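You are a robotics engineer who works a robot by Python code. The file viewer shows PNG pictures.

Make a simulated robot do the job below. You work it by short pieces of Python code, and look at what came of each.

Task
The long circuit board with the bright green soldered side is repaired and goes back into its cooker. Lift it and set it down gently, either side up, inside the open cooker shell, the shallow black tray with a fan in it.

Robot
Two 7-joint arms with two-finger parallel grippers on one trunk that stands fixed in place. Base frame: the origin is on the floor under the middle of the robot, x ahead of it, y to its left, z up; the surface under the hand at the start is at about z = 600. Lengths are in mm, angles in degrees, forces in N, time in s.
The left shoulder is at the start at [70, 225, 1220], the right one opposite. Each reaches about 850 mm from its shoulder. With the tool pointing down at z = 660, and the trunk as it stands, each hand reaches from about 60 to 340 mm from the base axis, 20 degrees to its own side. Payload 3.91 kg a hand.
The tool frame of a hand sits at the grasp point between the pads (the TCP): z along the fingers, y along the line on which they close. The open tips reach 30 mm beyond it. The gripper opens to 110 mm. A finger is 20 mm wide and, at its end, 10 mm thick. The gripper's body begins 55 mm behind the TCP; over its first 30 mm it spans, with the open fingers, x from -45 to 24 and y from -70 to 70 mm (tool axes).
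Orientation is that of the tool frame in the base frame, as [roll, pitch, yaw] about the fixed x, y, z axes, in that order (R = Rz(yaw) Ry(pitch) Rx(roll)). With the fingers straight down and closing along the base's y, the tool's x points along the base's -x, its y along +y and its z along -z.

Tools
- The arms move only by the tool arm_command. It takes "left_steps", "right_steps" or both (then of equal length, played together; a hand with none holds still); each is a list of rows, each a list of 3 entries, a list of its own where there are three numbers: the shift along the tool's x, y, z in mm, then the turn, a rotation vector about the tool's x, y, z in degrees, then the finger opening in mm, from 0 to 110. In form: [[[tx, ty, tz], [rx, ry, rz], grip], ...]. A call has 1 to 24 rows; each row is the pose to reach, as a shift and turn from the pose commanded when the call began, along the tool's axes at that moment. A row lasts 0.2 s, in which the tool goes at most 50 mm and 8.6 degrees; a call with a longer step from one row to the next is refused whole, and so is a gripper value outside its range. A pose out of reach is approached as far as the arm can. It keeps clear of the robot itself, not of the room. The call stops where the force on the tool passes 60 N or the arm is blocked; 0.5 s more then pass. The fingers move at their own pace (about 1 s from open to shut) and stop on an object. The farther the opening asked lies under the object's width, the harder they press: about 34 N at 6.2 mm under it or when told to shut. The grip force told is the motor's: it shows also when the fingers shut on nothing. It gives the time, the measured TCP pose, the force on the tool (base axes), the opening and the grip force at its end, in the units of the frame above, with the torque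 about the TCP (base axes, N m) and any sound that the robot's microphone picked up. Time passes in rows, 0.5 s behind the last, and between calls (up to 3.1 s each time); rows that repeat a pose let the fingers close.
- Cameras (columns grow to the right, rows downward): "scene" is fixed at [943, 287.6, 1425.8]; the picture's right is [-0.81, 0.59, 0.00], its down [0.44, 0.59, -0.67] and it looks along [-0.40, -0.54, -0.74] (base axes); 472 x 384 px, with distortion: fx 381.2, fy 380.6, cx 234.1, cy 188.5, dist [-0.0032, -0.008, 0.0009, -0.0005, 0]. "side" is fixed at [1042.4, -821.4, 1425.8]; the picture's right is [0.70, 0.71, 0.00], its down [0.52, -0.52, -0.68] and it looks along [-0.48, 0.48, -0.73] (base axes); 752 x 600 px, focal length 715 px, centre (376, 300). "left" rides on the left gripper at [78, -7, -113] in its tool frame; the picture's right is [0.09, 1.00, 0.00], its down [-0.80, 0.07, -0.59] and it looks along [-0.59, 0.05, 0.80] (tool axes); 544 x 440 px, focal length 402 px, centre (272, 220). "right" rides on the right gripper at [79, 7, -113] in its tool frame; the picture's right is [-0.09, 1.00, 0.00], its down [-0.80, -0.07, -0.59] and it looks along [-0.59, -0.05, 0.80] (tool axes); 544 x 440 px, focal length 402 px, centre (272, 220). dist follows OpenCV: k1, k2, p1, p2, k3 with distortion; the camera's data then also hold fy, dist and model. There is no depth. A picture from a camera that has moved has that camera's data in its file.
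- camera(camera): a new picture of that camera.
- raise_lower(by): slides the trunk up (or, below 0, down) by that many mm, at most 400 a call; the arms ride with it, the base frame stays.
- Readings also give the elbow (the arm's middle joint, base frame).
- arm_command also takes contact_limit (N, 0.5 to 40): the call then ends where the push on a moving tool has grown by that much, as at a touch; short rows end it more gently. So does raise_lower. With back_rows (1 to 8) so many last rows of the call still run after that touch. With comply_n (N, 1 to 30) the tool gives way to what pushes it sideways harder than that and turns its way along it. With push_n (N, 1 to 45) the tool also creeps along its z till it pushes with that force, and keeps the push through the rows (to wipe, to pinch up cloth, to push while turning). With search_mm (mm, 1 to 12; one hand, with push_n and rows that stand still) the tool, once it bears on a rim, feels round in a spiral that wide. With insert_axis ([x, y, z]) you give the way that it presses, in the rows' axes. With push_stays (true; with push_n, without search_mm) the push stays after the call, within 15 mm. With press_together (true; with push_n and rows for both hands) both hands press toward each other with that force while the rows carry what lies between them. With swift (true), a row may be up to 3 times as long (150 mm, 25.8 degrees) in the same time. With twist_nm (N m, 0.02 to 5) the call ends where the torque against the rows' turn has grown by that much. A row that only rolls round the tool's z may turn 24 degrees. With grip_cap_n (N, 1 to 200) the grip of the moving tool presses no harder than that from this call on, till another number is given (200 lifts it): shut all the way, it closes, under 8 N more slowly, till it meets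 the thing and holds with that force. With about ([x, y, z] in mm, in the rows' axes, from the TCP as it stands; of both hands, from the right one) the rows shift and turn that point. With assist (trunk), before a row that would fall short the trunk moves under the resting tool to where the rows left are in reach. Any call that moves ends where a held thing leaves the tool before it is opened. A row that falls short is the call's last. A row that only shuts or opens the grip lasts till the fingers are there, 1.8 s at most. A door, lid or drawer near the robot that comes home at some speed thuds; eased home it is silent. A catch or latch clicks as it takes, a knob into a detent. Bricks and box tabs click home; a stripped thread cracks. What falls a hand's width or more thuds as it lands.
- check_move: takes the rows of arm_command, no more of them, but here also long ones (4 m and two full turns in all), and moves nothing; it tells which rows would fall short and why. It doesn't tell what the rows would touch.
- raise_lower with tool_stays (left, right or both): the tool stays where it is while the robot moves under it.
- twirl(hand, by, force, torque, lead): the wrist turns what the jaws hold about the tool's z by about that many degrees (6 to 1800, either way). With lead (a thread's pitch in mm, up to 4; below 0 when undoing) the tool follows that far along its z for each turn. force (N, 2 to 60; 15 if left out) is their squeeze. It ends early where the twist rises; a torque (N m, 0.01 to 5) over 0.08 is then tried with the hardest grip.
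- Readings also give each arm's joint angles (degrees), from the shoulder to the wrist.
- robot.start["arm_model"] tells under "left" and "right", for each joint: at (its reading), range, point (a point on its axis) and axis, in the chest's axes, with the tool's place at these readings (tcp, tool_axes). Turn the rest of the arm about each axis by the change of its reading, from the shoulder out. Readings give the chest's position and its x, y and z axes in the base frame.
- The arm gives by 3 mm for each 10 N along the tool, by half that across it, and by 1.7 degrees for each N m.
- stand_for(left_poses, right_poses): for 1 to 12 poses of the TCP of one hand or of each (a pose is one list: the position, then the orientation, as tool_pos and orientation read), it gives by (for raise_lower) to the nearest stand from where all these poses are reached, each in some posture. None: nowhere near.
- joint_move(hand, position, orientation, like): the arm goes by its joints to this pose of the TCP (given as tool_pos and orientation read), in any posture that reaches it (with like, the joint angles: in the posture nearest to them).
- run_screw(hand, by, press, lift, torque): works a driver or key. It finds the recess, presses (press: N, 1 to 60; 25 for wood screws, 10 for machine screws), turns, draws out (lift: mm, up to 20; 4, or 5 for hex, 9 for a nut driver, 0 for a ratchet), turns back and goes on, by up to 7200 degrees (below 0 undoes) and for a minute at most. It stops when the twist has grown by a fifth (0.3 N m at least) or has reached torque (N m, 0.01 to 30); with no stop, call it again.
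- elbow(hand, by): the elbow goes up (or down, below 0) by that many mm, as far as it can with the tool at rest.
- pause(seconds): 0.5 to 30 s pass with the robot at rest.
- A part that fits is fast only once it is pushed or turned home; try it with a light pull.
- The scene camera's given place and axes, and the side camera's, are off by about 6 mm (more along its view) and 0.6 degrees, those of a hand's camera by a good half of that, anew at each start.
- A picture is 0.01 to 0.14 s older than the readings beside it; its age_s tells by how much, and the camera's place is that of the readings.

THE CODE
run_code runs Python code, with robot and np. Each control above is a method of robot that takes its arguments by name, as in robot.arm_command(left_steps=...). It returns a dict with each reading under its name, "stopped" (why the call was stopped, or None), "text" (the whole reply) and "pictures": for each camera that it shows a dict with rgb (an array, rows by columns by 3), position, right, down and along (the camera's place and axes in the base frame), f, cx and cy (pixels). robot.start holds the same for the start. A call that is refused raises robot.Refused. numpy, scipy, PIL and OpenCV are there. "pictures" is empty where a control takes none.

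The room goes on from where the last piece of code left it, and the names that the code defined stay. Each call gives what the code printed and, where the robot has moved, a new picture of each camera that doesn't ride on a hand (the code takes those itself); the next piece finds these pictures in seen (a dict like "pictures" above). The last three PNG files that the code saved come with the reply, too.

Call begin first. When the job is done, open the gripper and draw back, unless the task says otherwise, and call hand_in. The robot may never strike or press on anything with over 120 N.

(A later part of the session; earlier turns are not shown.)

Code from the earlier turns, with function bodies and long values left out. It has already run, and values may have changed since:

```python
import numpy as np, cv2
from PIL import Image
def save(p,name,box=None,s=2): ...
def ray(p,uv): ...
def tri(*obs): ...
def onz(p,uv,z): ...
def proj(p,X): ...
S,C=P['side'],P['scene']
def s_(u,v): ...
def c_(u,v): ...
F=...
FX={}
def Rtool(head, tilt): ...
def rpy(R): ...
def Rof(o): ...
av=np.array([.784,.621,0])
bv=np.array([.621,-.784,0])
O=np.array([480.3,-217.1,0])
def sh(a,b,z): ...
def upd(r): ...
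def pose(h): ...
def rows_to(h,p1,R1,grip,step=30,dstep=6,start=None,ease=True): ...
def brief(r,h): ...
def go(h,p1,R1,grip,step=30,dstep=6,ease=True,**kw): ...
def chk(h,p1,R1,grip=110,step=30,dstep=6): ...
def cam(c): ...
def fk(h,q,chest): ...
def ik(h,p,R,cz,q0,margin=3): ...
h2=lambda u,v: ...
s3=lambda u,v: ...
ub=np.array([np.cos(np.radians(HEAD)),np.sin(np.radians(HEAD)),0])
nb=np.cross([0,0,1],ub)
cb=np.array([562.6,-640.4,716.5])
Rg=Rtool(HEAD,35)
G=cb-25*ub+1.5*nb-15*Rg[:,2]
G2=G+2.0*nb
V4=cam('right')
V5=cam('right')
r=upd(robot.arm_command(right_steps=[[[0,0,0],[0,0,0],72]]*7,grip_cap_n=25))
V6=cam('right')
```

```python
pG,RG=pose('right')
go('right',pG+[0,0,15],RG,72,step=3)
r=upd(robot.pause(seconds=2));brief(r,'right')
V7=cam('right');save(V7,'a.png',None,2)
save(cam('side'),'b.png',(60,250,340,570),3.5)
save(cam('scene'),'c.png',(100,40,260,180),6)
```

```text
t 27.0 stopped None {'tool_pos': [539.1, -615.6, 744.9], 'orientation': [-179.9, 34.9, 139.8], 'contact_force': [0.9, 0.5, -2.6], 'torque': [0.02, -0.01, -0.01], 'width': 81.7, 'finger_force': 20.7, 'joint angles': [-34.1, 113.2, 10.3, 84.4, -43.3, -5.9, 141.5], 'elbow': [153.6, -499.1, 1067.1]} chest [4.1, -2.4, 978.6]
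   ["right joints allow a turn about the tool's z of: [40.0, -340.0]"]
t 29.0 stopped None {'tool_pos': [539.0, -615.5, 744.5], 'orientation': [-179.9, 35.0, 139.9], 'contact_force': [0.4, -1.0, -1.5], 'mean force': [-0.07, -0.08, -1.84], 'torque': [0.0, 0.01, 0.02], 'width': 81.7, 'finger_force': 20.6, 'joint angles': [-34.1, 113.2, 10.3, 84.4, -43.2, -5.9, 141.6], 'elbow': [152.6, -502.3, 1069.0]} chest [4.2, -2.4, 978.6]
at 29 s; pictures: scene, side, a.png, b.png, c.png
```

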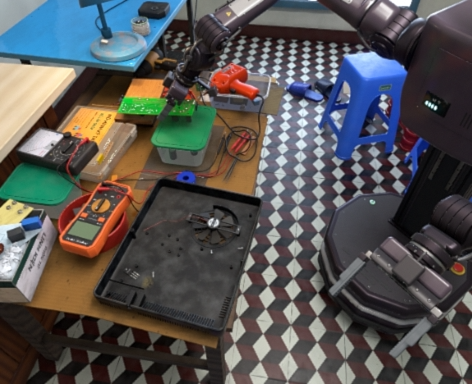

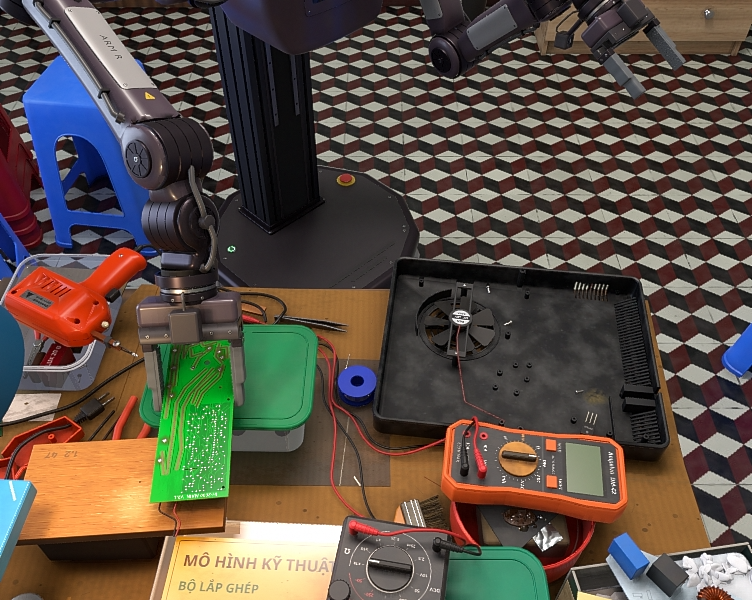

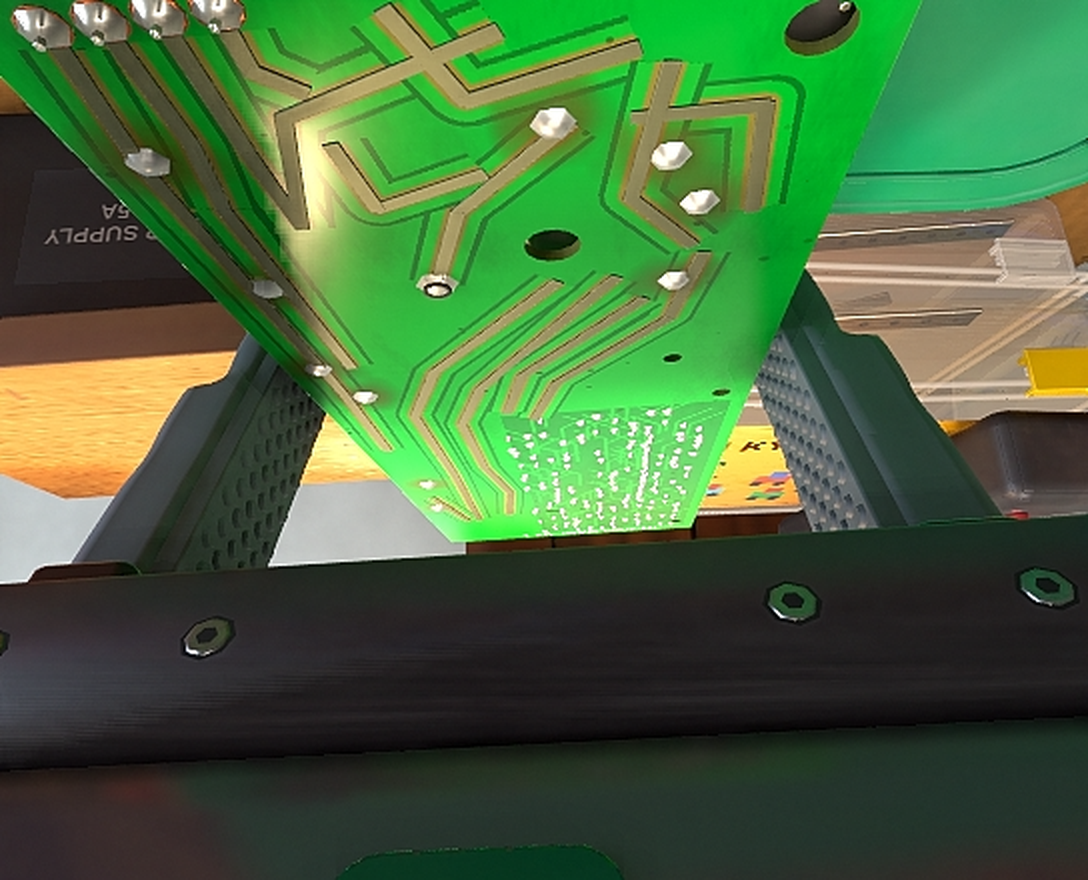

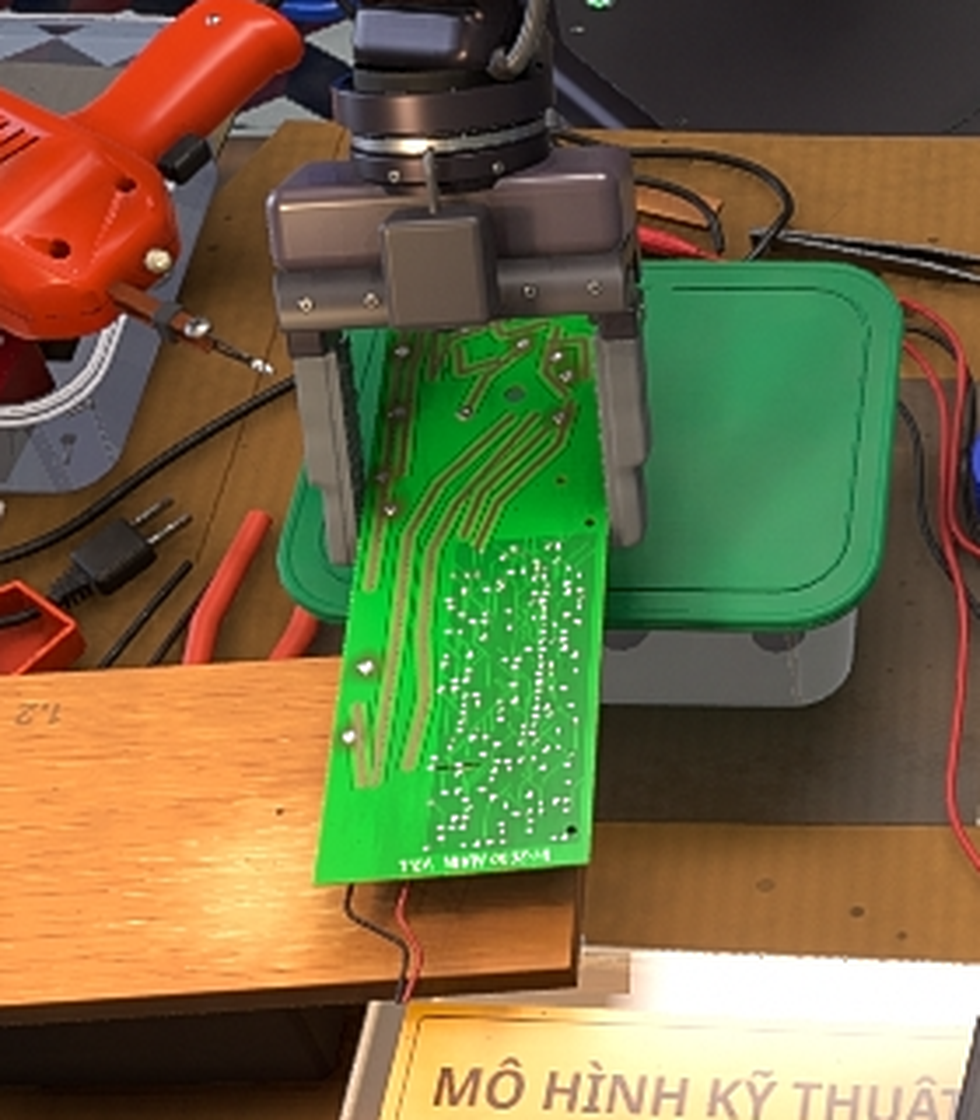

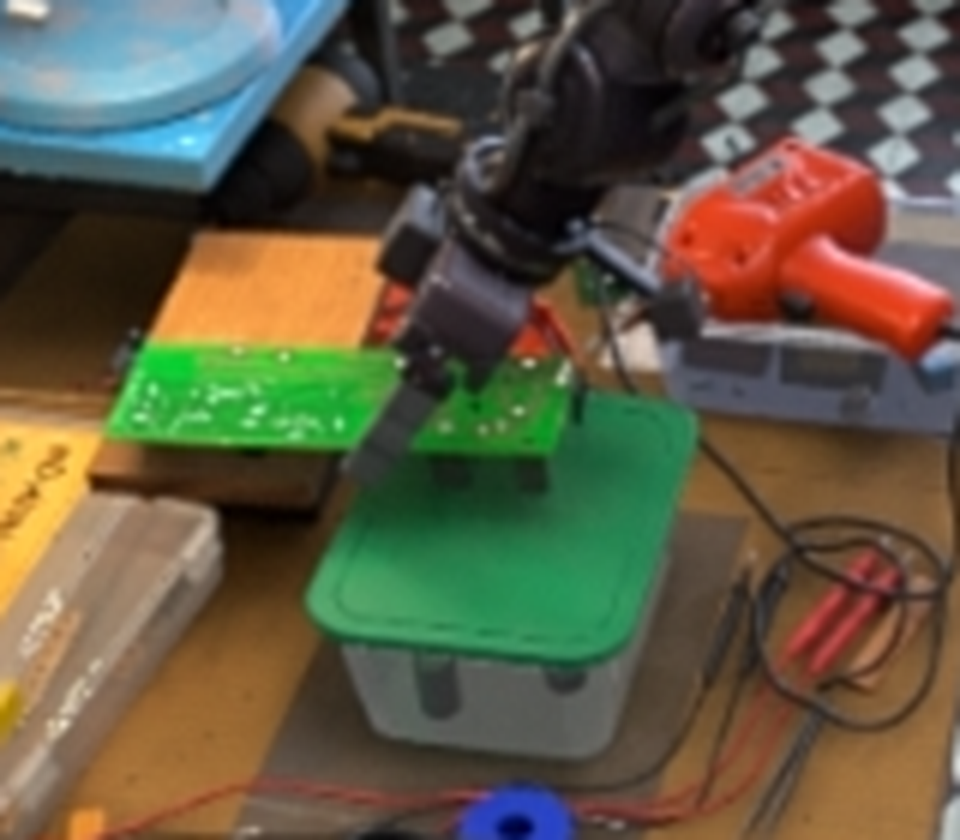

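```python
r=chk('right',pG+[0,0,85],RG,72,step=15)
if 'every row' in r['text']:
    go('right',pG+[0,0,85],RG,72,step=12)
    r=chk('right',[640,-300,815],Rtool(-30,35),72,step=20)
    if 'every row' in r['text']:
        go('right',[640,-300,815],Rtool(-30,35),72,step=20)
V8=cam('right');save(V8,'a.png',None,2)
for tgt,hd,tl in [([640,120,780],-70,55),([600,100,780],-60,55),([680,120,800],-75,50)]:
    chk('left',tgt,Rtool(hd,tl))
```

```text
8 every row is in reach
t 31.1 stopped None {'tool_pos': [537.8, -615.1, 814.0], 'orientation': [-179.9, 35.0, 139.9], 'contact_force': [0.3, -0.1, -2.1], 'torque': [0.01, 0.03, 0.01], 'width': 81.7, 'finger_force': 20.7, 'joint angles': [-23.6, 115.3, 9.1, 84.6, -51.7, -1.9, 140.1], 'elbow': [139.4, -494.3, 1091.1]} chest [4.0, -2.3, 978.9]
   ["right joints allow a turn about the tool's z of: [40.0, -340.0]"]
20 every row is in reach
t 35.6 stopped None {'tool_pos': [641.2, -302.1, 815.1], 'orientation': [179.8, 35.3, 149.9], 'contact_force': [-0.4, 1.0, -1.4], 'torque': [0.04, 0.0, -0.03], 'width': 81.7, 'finger_force': 20.0, 'joint angles': [-57.5, 142.4, 52.2, 89.2, -65.9, -9.2, 168.0], 'elbow': [285.3, -396.2, 1104.5]} chest [3.8, -0.9, 979.5]
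   ["right joints allow a turn about the tool's z of: [10.0, -340.0]"]
15 every row is in reach
14 every row is in reach
16 every row is in reach
at 36 s; pictures: scene, side, a.png
```

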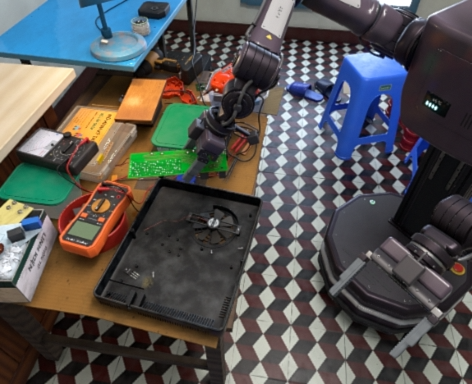

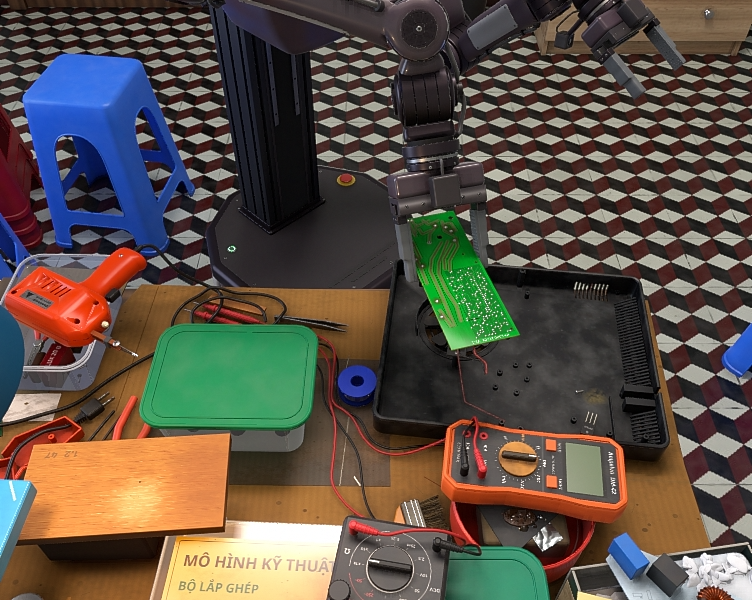

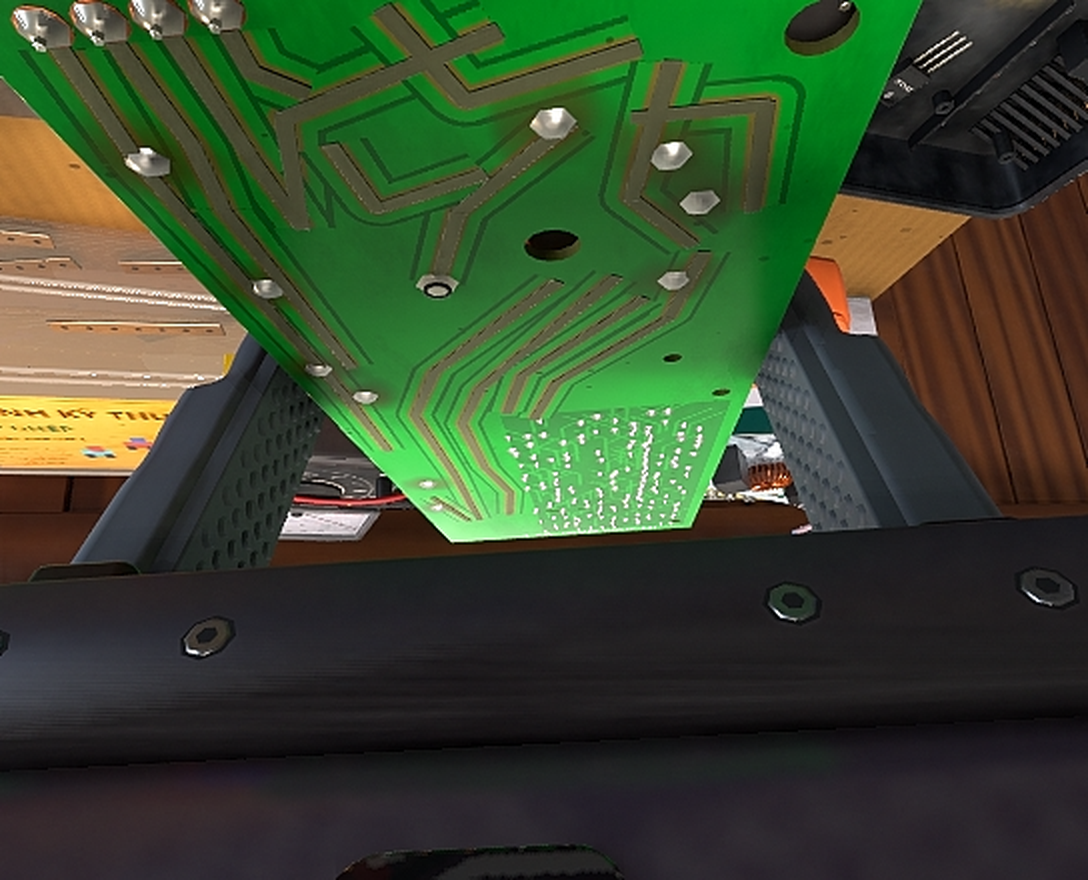

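```python
r=chk('left',[690,-40,765],Rtool(-75,48))
if 'every row' in r['text']:
    go('left',[690,-40,765],Rtool(-75,48),110)
    L1=cam('left');save(L1['rgb'][::-1,::-1].copy(),'a.png',None,2.4)
```

```text
16 every row is in reach
t 42.1 stopped None {'tool_pos': [691.2, -41.0, 767.6], 'orientation': [-180.0, 48.3, 105.1], 'contact_force': [0.1, 0.4, 0.1], 'torque': [0.02, 0.0, 0.0], 'width': 110.0, 'finger_force': 0.0, 'joint angles': [78.3, 8.1, -61.7, 38.4, -65.4, 9.1, 38.6], 'elbow': [364.3, 249.6, 929.4]} chest [5.1, -1.0, 980.6]
   ["left joints allow a turn about the tool's z of: [280.0, -190.0]"]
at 42 s; pictures: scene, side, a.png
```

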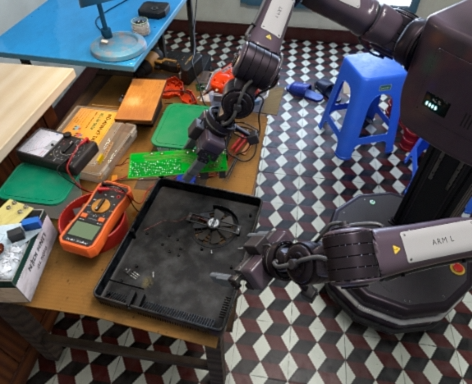

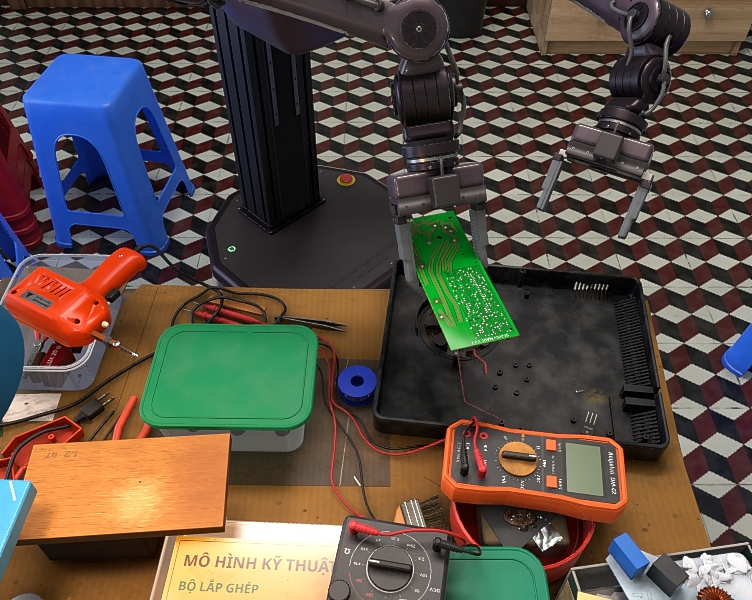

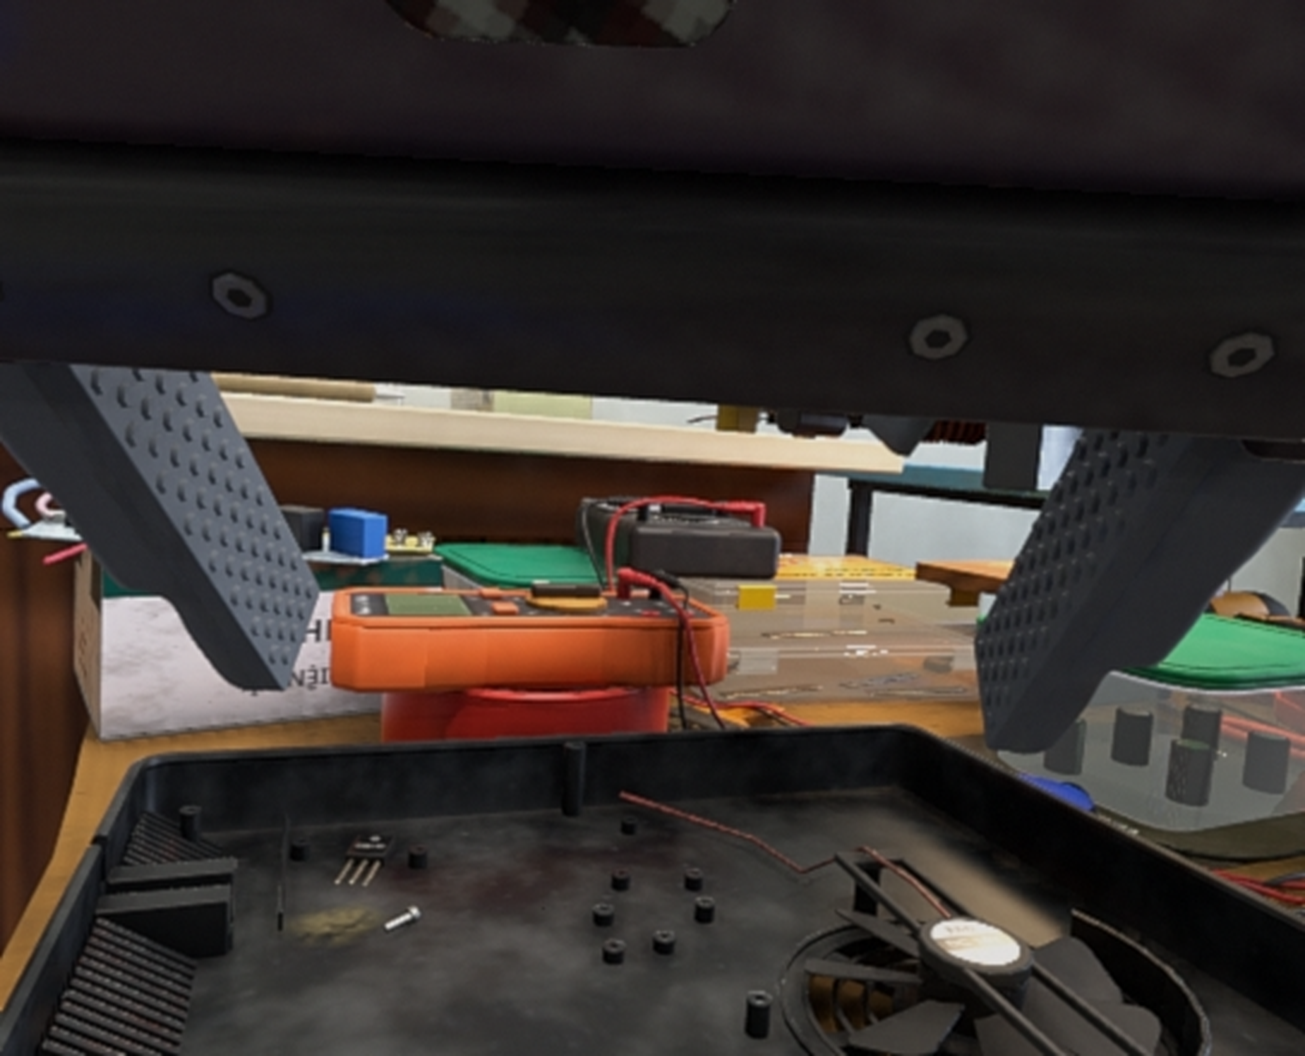

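```python
r=chk('left',[715,-60,800],Rtool(-88,62))
if 'every row' in r['text']:
    go('left',[715,-60,800],Rtool(-88,62),110)
    L2=cam('left');im=L2['rgb'][::-1,::-1].copy();save(im,'a.png',None,2.4)
    save((255*(im/255.)**0.6).astype(np.uint8),'b.png',(130,170,450,330),4)
```

```text
7 every row is in reach
t 44.1 stopped None {'tool_pos': [716.3, -62.4, 798.3], 'orientation': [179.8, 62.0, 91.7], 'contact_force': [-0.8, 0.9, -0.7], 'torque': [0.01, 0.0, 0.01], 'width': 110.0, 'finger_force': 0.0, 'joint angles': [87.0, -6.3, -108.1, 10.1, -28.5, 68.6, 62.5], 'elbow': [367.1, 174.9, 956.7]} chest [5.2, -1.3, 980.1]
   ["left joints allow a turn about the tool's z of: [280.0, -110.0]"]
at 44 s; pictures: scene, side, a.png, b.png
```

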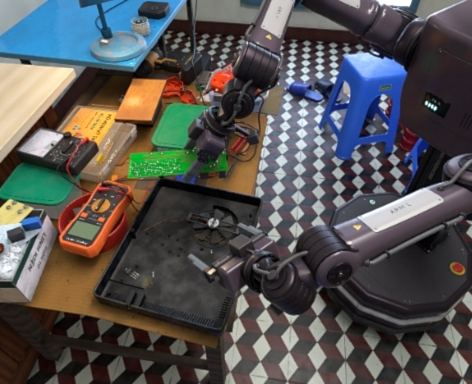

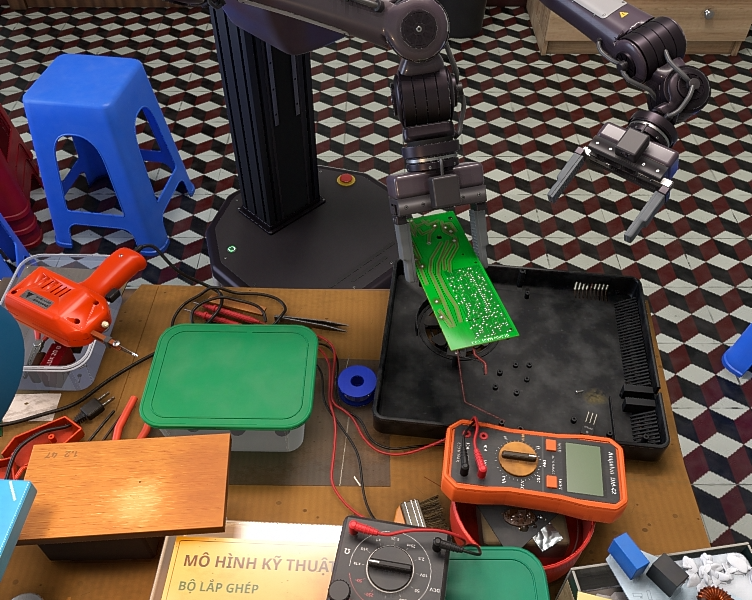

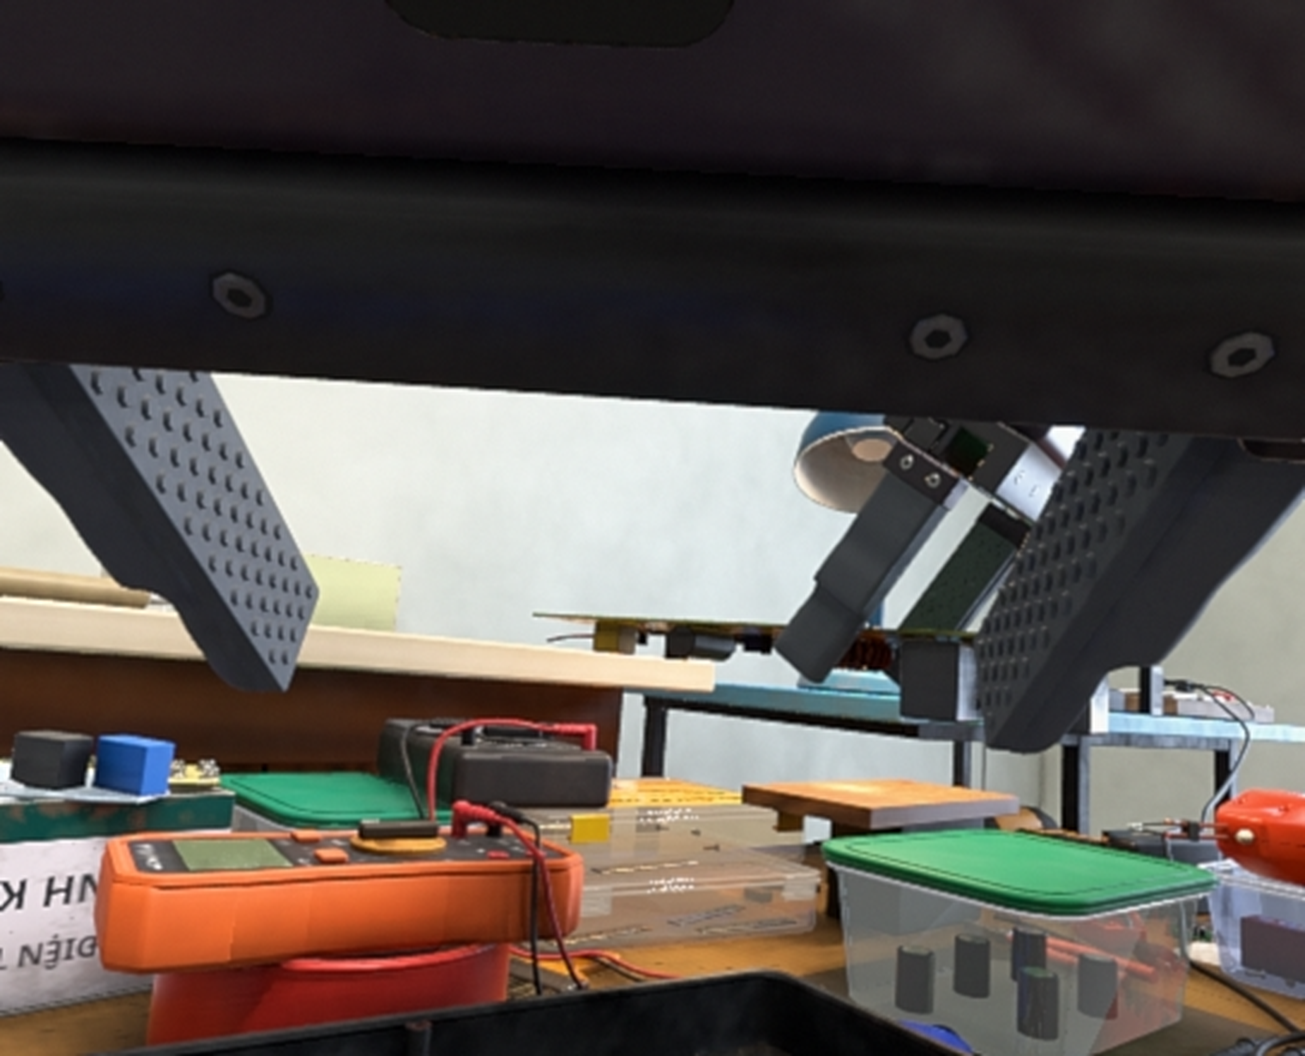

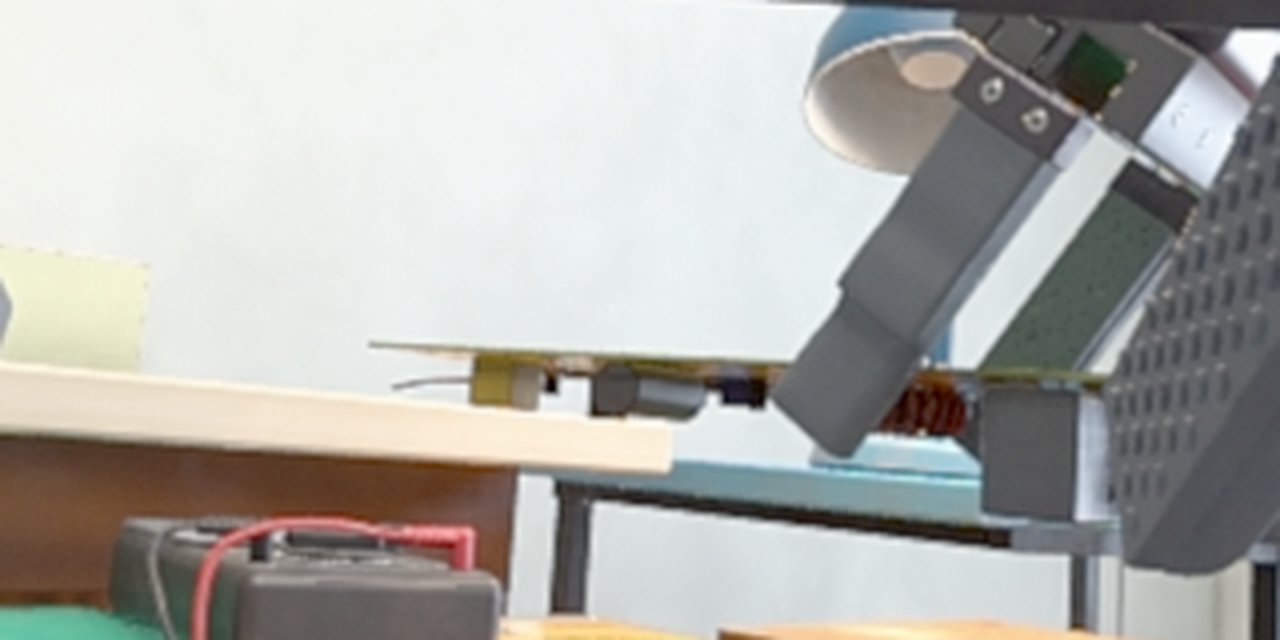

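```python
r=chk('left',[660,-90,795],Rtool(-97,62))
if 'every row' in r['text']:
    go('left',[660,-90,795],Rtool(-97,62),110)
    L3=cam('left');im=L3['rgb'][::-1,::-1].copy();save(im,'a.png',None,2.4)
    save((255*(im/255.)**0.6).astype(np.uint8),'b.png',(110,200,410,330),4.5)
```

```text
6 every row is in reach
t 45.8 stopped None {'tool_pos': [659.2, -89.5, 794.7], 'orientation': [179.8, 61.6, 82.9], 'contact_force': [-0.1, 0.2, -0.1], 'torque': [-0.02, 0.04, -0.04], 'width': 110.0, 'finger_force': 0.0, 'joint angles': [89.1, 4.5, -100.7, 35.9, -36.3, 58.8, 54.3], 'elbow': [372.1, 230.9, 973.6]} chest [5.2, -1.3, 981.0]
   ["left joints allow a turn about the tool's z of: [310.0, -130.0]"]
at 46 s; pictures: scene, side, a.png, b.png
```

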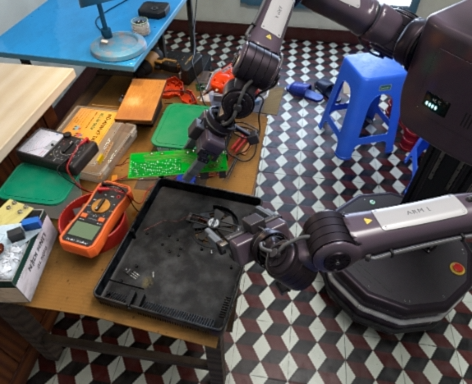

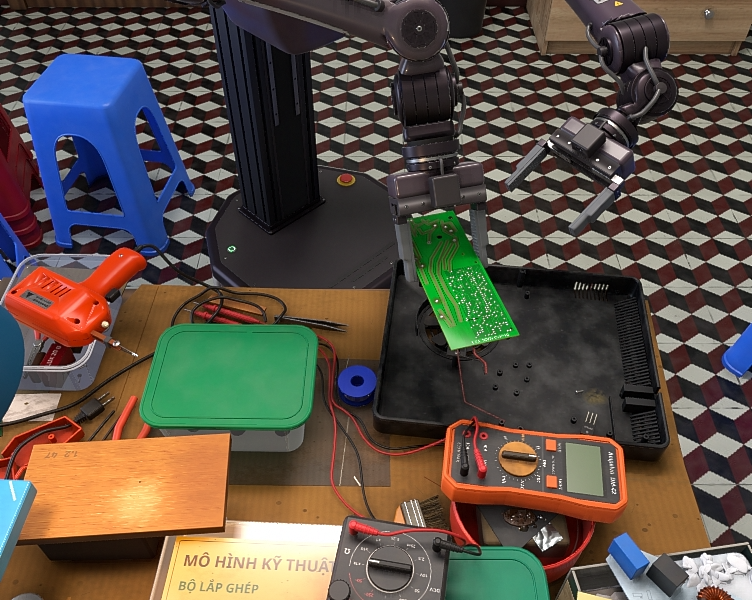

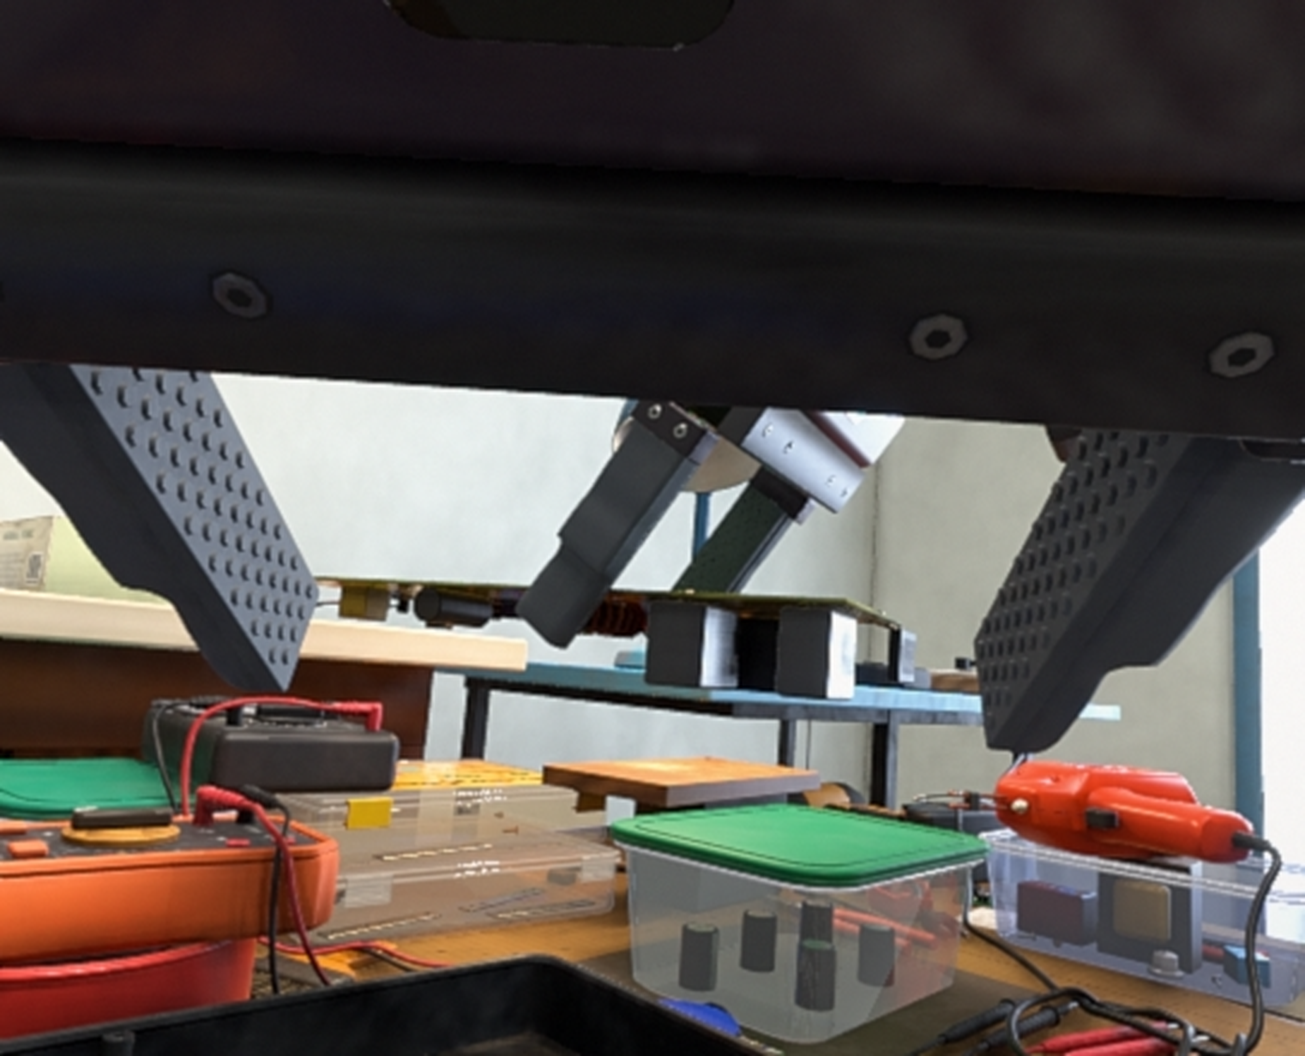

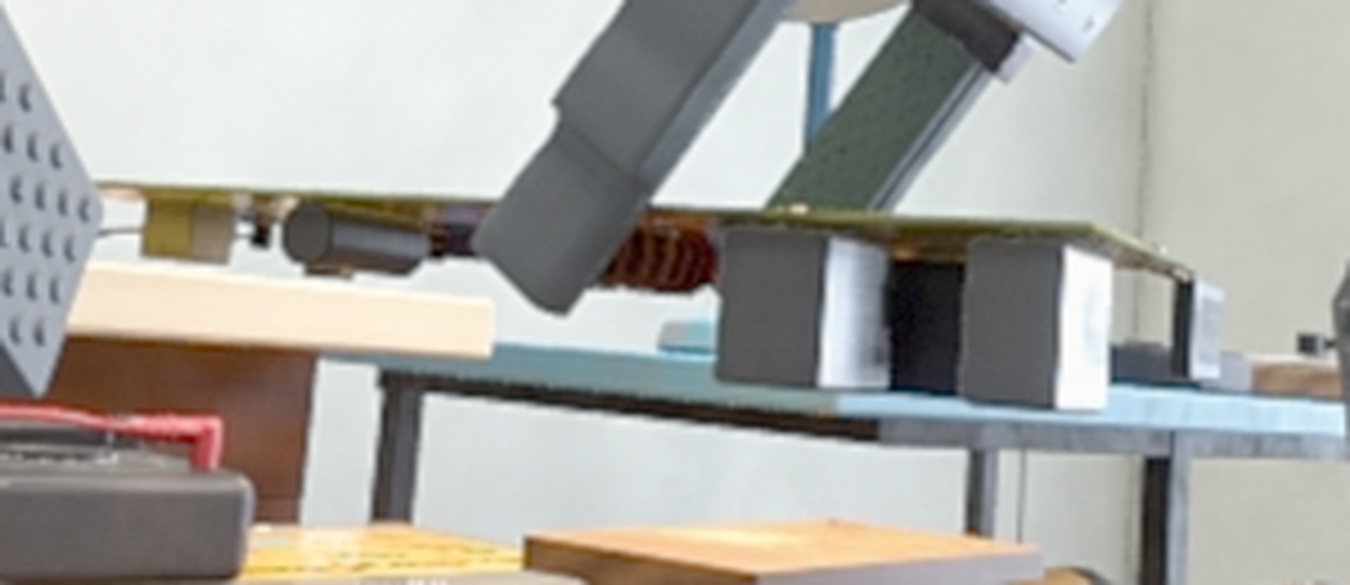

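```python
pR,RR=pose('right')
Rb0=np.column_stack([ub,nb,[0,0,1]]);cb0=cb+1.0*nb
Rtb=RG.T@Rb0;ptb=RG.T@(cb0-pG)   # board frame in tool frame
print('board in tool',ptb.round(1))
def toB(X,p=None,R=None):
    p=pR if p is None else p;R=RR if R is None else R
    return (Rtb.T@(R.T@(np.array(X)-p)-ptb)).round(1)
f2=lambda u,v:(544-(130+u/4),440-(170+v/4))
f3=lambda u,v:(544-(110+u/4.5),440-(200+v/4.5))
for k,a,b in [('cap2 far',(982,512),(717,380)),('cap2 near',(1076,519),(817,387)),('cap2 top',(1078,392),(826,233)),('traf',(470,403),(143,256)),('traf2',(512,406),(193,260)),('cyl',(617,390),(307,234)),('finger',(845,457),(560,314))]:
    X,e=tri((L2,f2(*a)),(L3,f3(*b)));print(k,toB(X),e)
def onN(p,uv,n):
    o,d=ray(p,uv);Rb=RR@Rtb;c=pR+RR@ptb
    t=(n-(o-c)@Rb[:,1])/(d@Rb[:,1]);return toB(o+t*d)
print('far left corner',onN(L2,f2(369,344),42),'near left',onN(L3,f3(1088,224),42))
for nm,uv in [('cap1a',(960,400)),('cap1b',(1057,408)),('cap2far',(717,380)),('cap2near',(817,387)),('traf',(143,256)),('cylbot',(307,266)),('under',(330,276)),('coil',(660,291)),('rect',(1180,378))]:
    print(nm,[onN(L3,f3(*uv),n).tolist() for n in (35,15,-10,-30)])
f1=lambda u,v:(544-u/2.4,440-v/2.4)
def toS(X): d=np.array(X)-O;return np.array([d@av,d@bv,X[2]]).round(1)
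for k,a,b in [('scr3',(402,918),F['scr3'][0]),('post_a',(758,997),F['post_a'][0]),('p2',(614,946),F['p2'][0]),('p3',(603,908),F['p3'][0]),('p4',(621,874),F['p4'][0]),('post_c',(418,850),F['post_c'][0]),('hub',(972,940),F['hub'][0]),('BR',(140,762),F['BR'][0]),('BL',(905,727),F['BL'][0]),('legs',(358,872),F['legs'][0])]:
    X,e=tri((L1,f1(*a)),(S,s_(*b)));print(k,X,e,toS(X),toS(FX[k]))
```

```text
board in tool [-20.8  -2.9  29.6]
cap2 far [-47.5  31.7 -28.9] [0.2, 0.2]
cap2 near [-68.1  35.9 -28.5] [0.2, 0.2]
cap2 top [-67.8  36.1  -3.1] [0.2, 0.2]
traf [ 94.9  22.7 -13.7] [0.1, 0.1]
traf2 [ 82.1  21.5 -13.8] [0.2, 0.2]
cyl [40.  37.8 -8.3] [0.2, 0.2]
finger [-21.4  43.  -19.9] [0.0, 0.0]
far left corner [114.9  42.   -0.7] near left [-114.   42.   -0.]
cap1a [[-92.8, 35.0, -28.8], [-86.3, 15.0, -29.1], [-78.1, -10.0, -29.5], [-71.6, -30.0, -29.8]]
cap1b [[-108.8, 35.0, -28.7], [-103.4, 15.0, -29.0], [-96.7, -10.0, -29.4], [-91.3, -30.0, -29.7]]
cap2far [[-49.1, 35.0, -29.0], [-39.5, 15.0, -29.4], [-27.5, -10.0, -29.8], [-17.9, -30.0, -30.1]]
cap2near [[-67.7, 35.0, -28.7], [-59.4, 15.0, -29.0], [-49.1, -10.0, -29.4], [-40.8, -30.0, -29.7]]
traf [[83.3, 35.0, -14.3], [102.2, 15.0, -13.6], [125.8, -10.0, -12.7], [144.7, -30.0, -12.0]]
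cylbot [[41.3, 35.0, -14.2], [57.2, 15.0, -13.4], [77.2, -10.0, -12.5], [93.1, -30.0, -11.8]]
under [[35.5, 35.0, -15.8], [51.0, 15.0, -15.2], [70.5, -10.0, -14.4], [86.0, -30.0, -13.8]]
coil [[-36.5, 35.0, -14.5], [-26.1, 15.0, -13.8], [-13.0, -10.0, -12.9], [-2.5, -30.0, -12.2]]
rect [[-127.8, 35.0, -22.5], [-123.7, 15.0, -22.4], [-118.7, -10.0, -22.2], [-114.6, -30.0, -22.1]]
scr3 [ 828.2 -205.   603.1] [2.3, 2.3] [280.3 206.6 603.1] [276.5 205.6 603.8]
post_a [ 695.2 -198.6  610.8] [2.7, 2.7] [180.  118.9 610.8] [176.8 113.9 608. ]
p2 [ 750.4 -217.7  604.7] [2.7, 2.7] [211.4 168.2 604.7] [208.1 165.6 603.8]
p3 [ 763.5 -240.5  605.2] [2.7, 2.7] [207.5 194.2 605.2] [204.  190.7 603.5]
p4 [ 767.4 -270.1  605.1] [2.5, 2.5] [192.2 219.8 605.1] [188.8 217.  604. ]
post_c [ 849.5 -250.   606.4] [2.7, 2.7] [269.  255.1 606.4] [265.7 253.  605.1]
hub [ 632.8 -235.8  626. ] [2.8, 2.8] [107.9 109.4 626. ] [104.5 105.1 625.3]
BR [ 963.2 -217.5  633.9] [2.4, 2.4] [378.3 300.2 633.9] [374.6 299.6 633.4]
BL [ 670.4 -453.5  632.7] [1.7, 1.7] [  2.2 303.4 632.7] [ -2.5 298.5 631.9]
legs [ 864.2 -229.2  602.6] [2.2, 2.2] [293.5 247.9 602.6] [289.2 246.3 602.8]
at 46 s; pictures: none, as the robot has not moved
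```

```python
tg,Rt=[670,-60,850],Rtool(-50,5)
r=chk('left',tg,Rt)
if 'every row' in r['text']:
    go('left',tg,Rt,110)
    L4=cam('left');im=L4['rgb'][::-1,::-1].copy();save((255*(im/255.)**0.7).astype(np.uint8),'a.png',None,2.2)
def rect(p,z=602,s=3,a0=-10,a1=390,b0=-10,b1=310):
    A,Bv=np.meshgrid(np.arange(a0,a1,1/s),np.arange(b0,b1,1/s))
    X=O+A[...,None]*av+Bv[...,None]*bv+np.array([0,0,z])
    v=X-p['position'];d=v@p['along']
    U=p['cx']+p['f']*(v@p['right'])/d-.5;V=p['cy']+p['f']*(v@p['down'])/d-.5
    im=cv2.remap(p['rgb'],U.astype(np.float32),V.astype(np.float32),cv2.INTER_CUBIC)
    im=(255*(im/255.)**0.65).astype(np.uint8)
    for a in range(0,381,50):
        x=int((a-a0)*s);cv2.line(im,(x,0),(x,15),(255,255,0),1);cv2.putText(im,str(a),(x+2,26),0,.45,(255,255,0))
    for b in range(0,301,50):
        y=int((b-b0)*s);cv2.line(im,(0,y),(15,y),(255,255,0),1);cv2.putText(im,str(b),(16,y+4),0,.45,(255,255,0))
    return im
Image.fromarray(rect(L4)).save('b.png');Image.fromarray(rect(S)).save('c.png')
```

```text
16 left hand would fall short: row 14, 15, 16 (row 14: the arm can't take that pose from this posture; short by 7.0 mm and 8.0 degrees; the last pose is in reach with the trunk moved by 50.0 mm; with assist the robot looks for a place from which the rows are in reach)
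Traceback (most recent call last):
  File "code24", line 19, in <module>
    Image.fromarray(rect(L4)).save('b.png');Image.fromarray(rect(S)).save('c.png')
                         ^^
NameError: name 'L4' is not defined
at 46 s; pictures: scene, side
```

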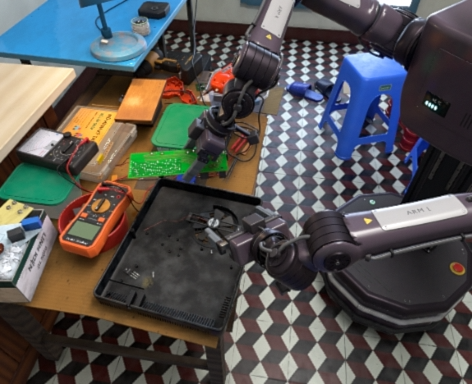

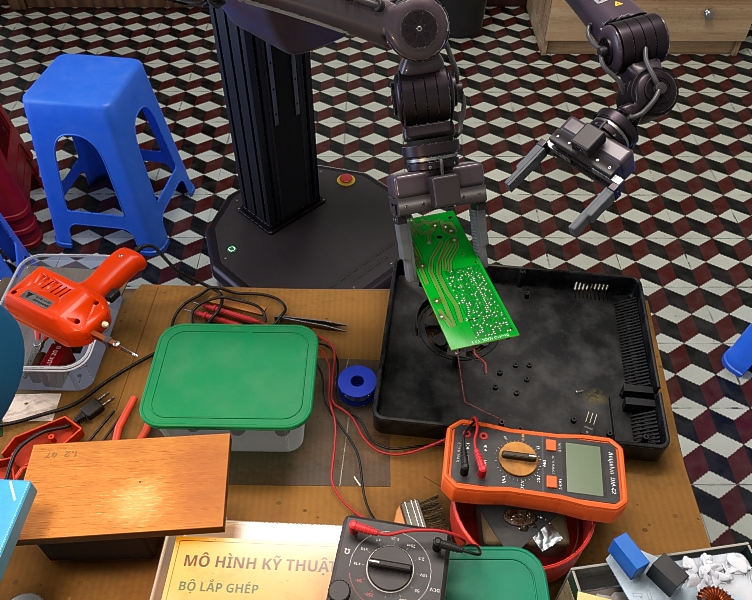

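```python
for tg,Rt in [([670,-60,830],Rtool(-50,15)),([680,-70,820],Rtool(-50,20))]:
    r=chk('left',tg,Rt)
    if 'every row' in r['text']:
        go('left',tg,Rt,110)
        L4=cam('left');im=L4['rgb'][::-1,::-1].copy();save((255*(im/255.)**0.7).astype(np.uint8),'a.png',None,2.2)
        Image.fromarray(rect(L4)).save('b.png')
        break
Image.fromarray(rect(S)).save('c.png')
```

```text
14 every row is in reach
t 49.6 stopped None {'tool_pos': [669.6, -57.6, 831.0], 'orientation': [-179.6, 15.2, 129.8], 'contact_force': [-0.1, 0.4, 0.1], 'torque': [0.02, 0.04, -0.02], 'width': 110.0, 'finger_force': 0.1, 'joint angles': [106.3, -19.7, -128.6, 20.4, -68.3, 48.6, 90.8], 'elbow': [340.0, 109.1, 1044.7]} chest [5.4, -2.1, 981.1]
   ["left joints allow a turn about the tool's z of: [300.0, 0.0]"]
at 50 s; pictures: scene, side, a.png, b.png, c.png
```

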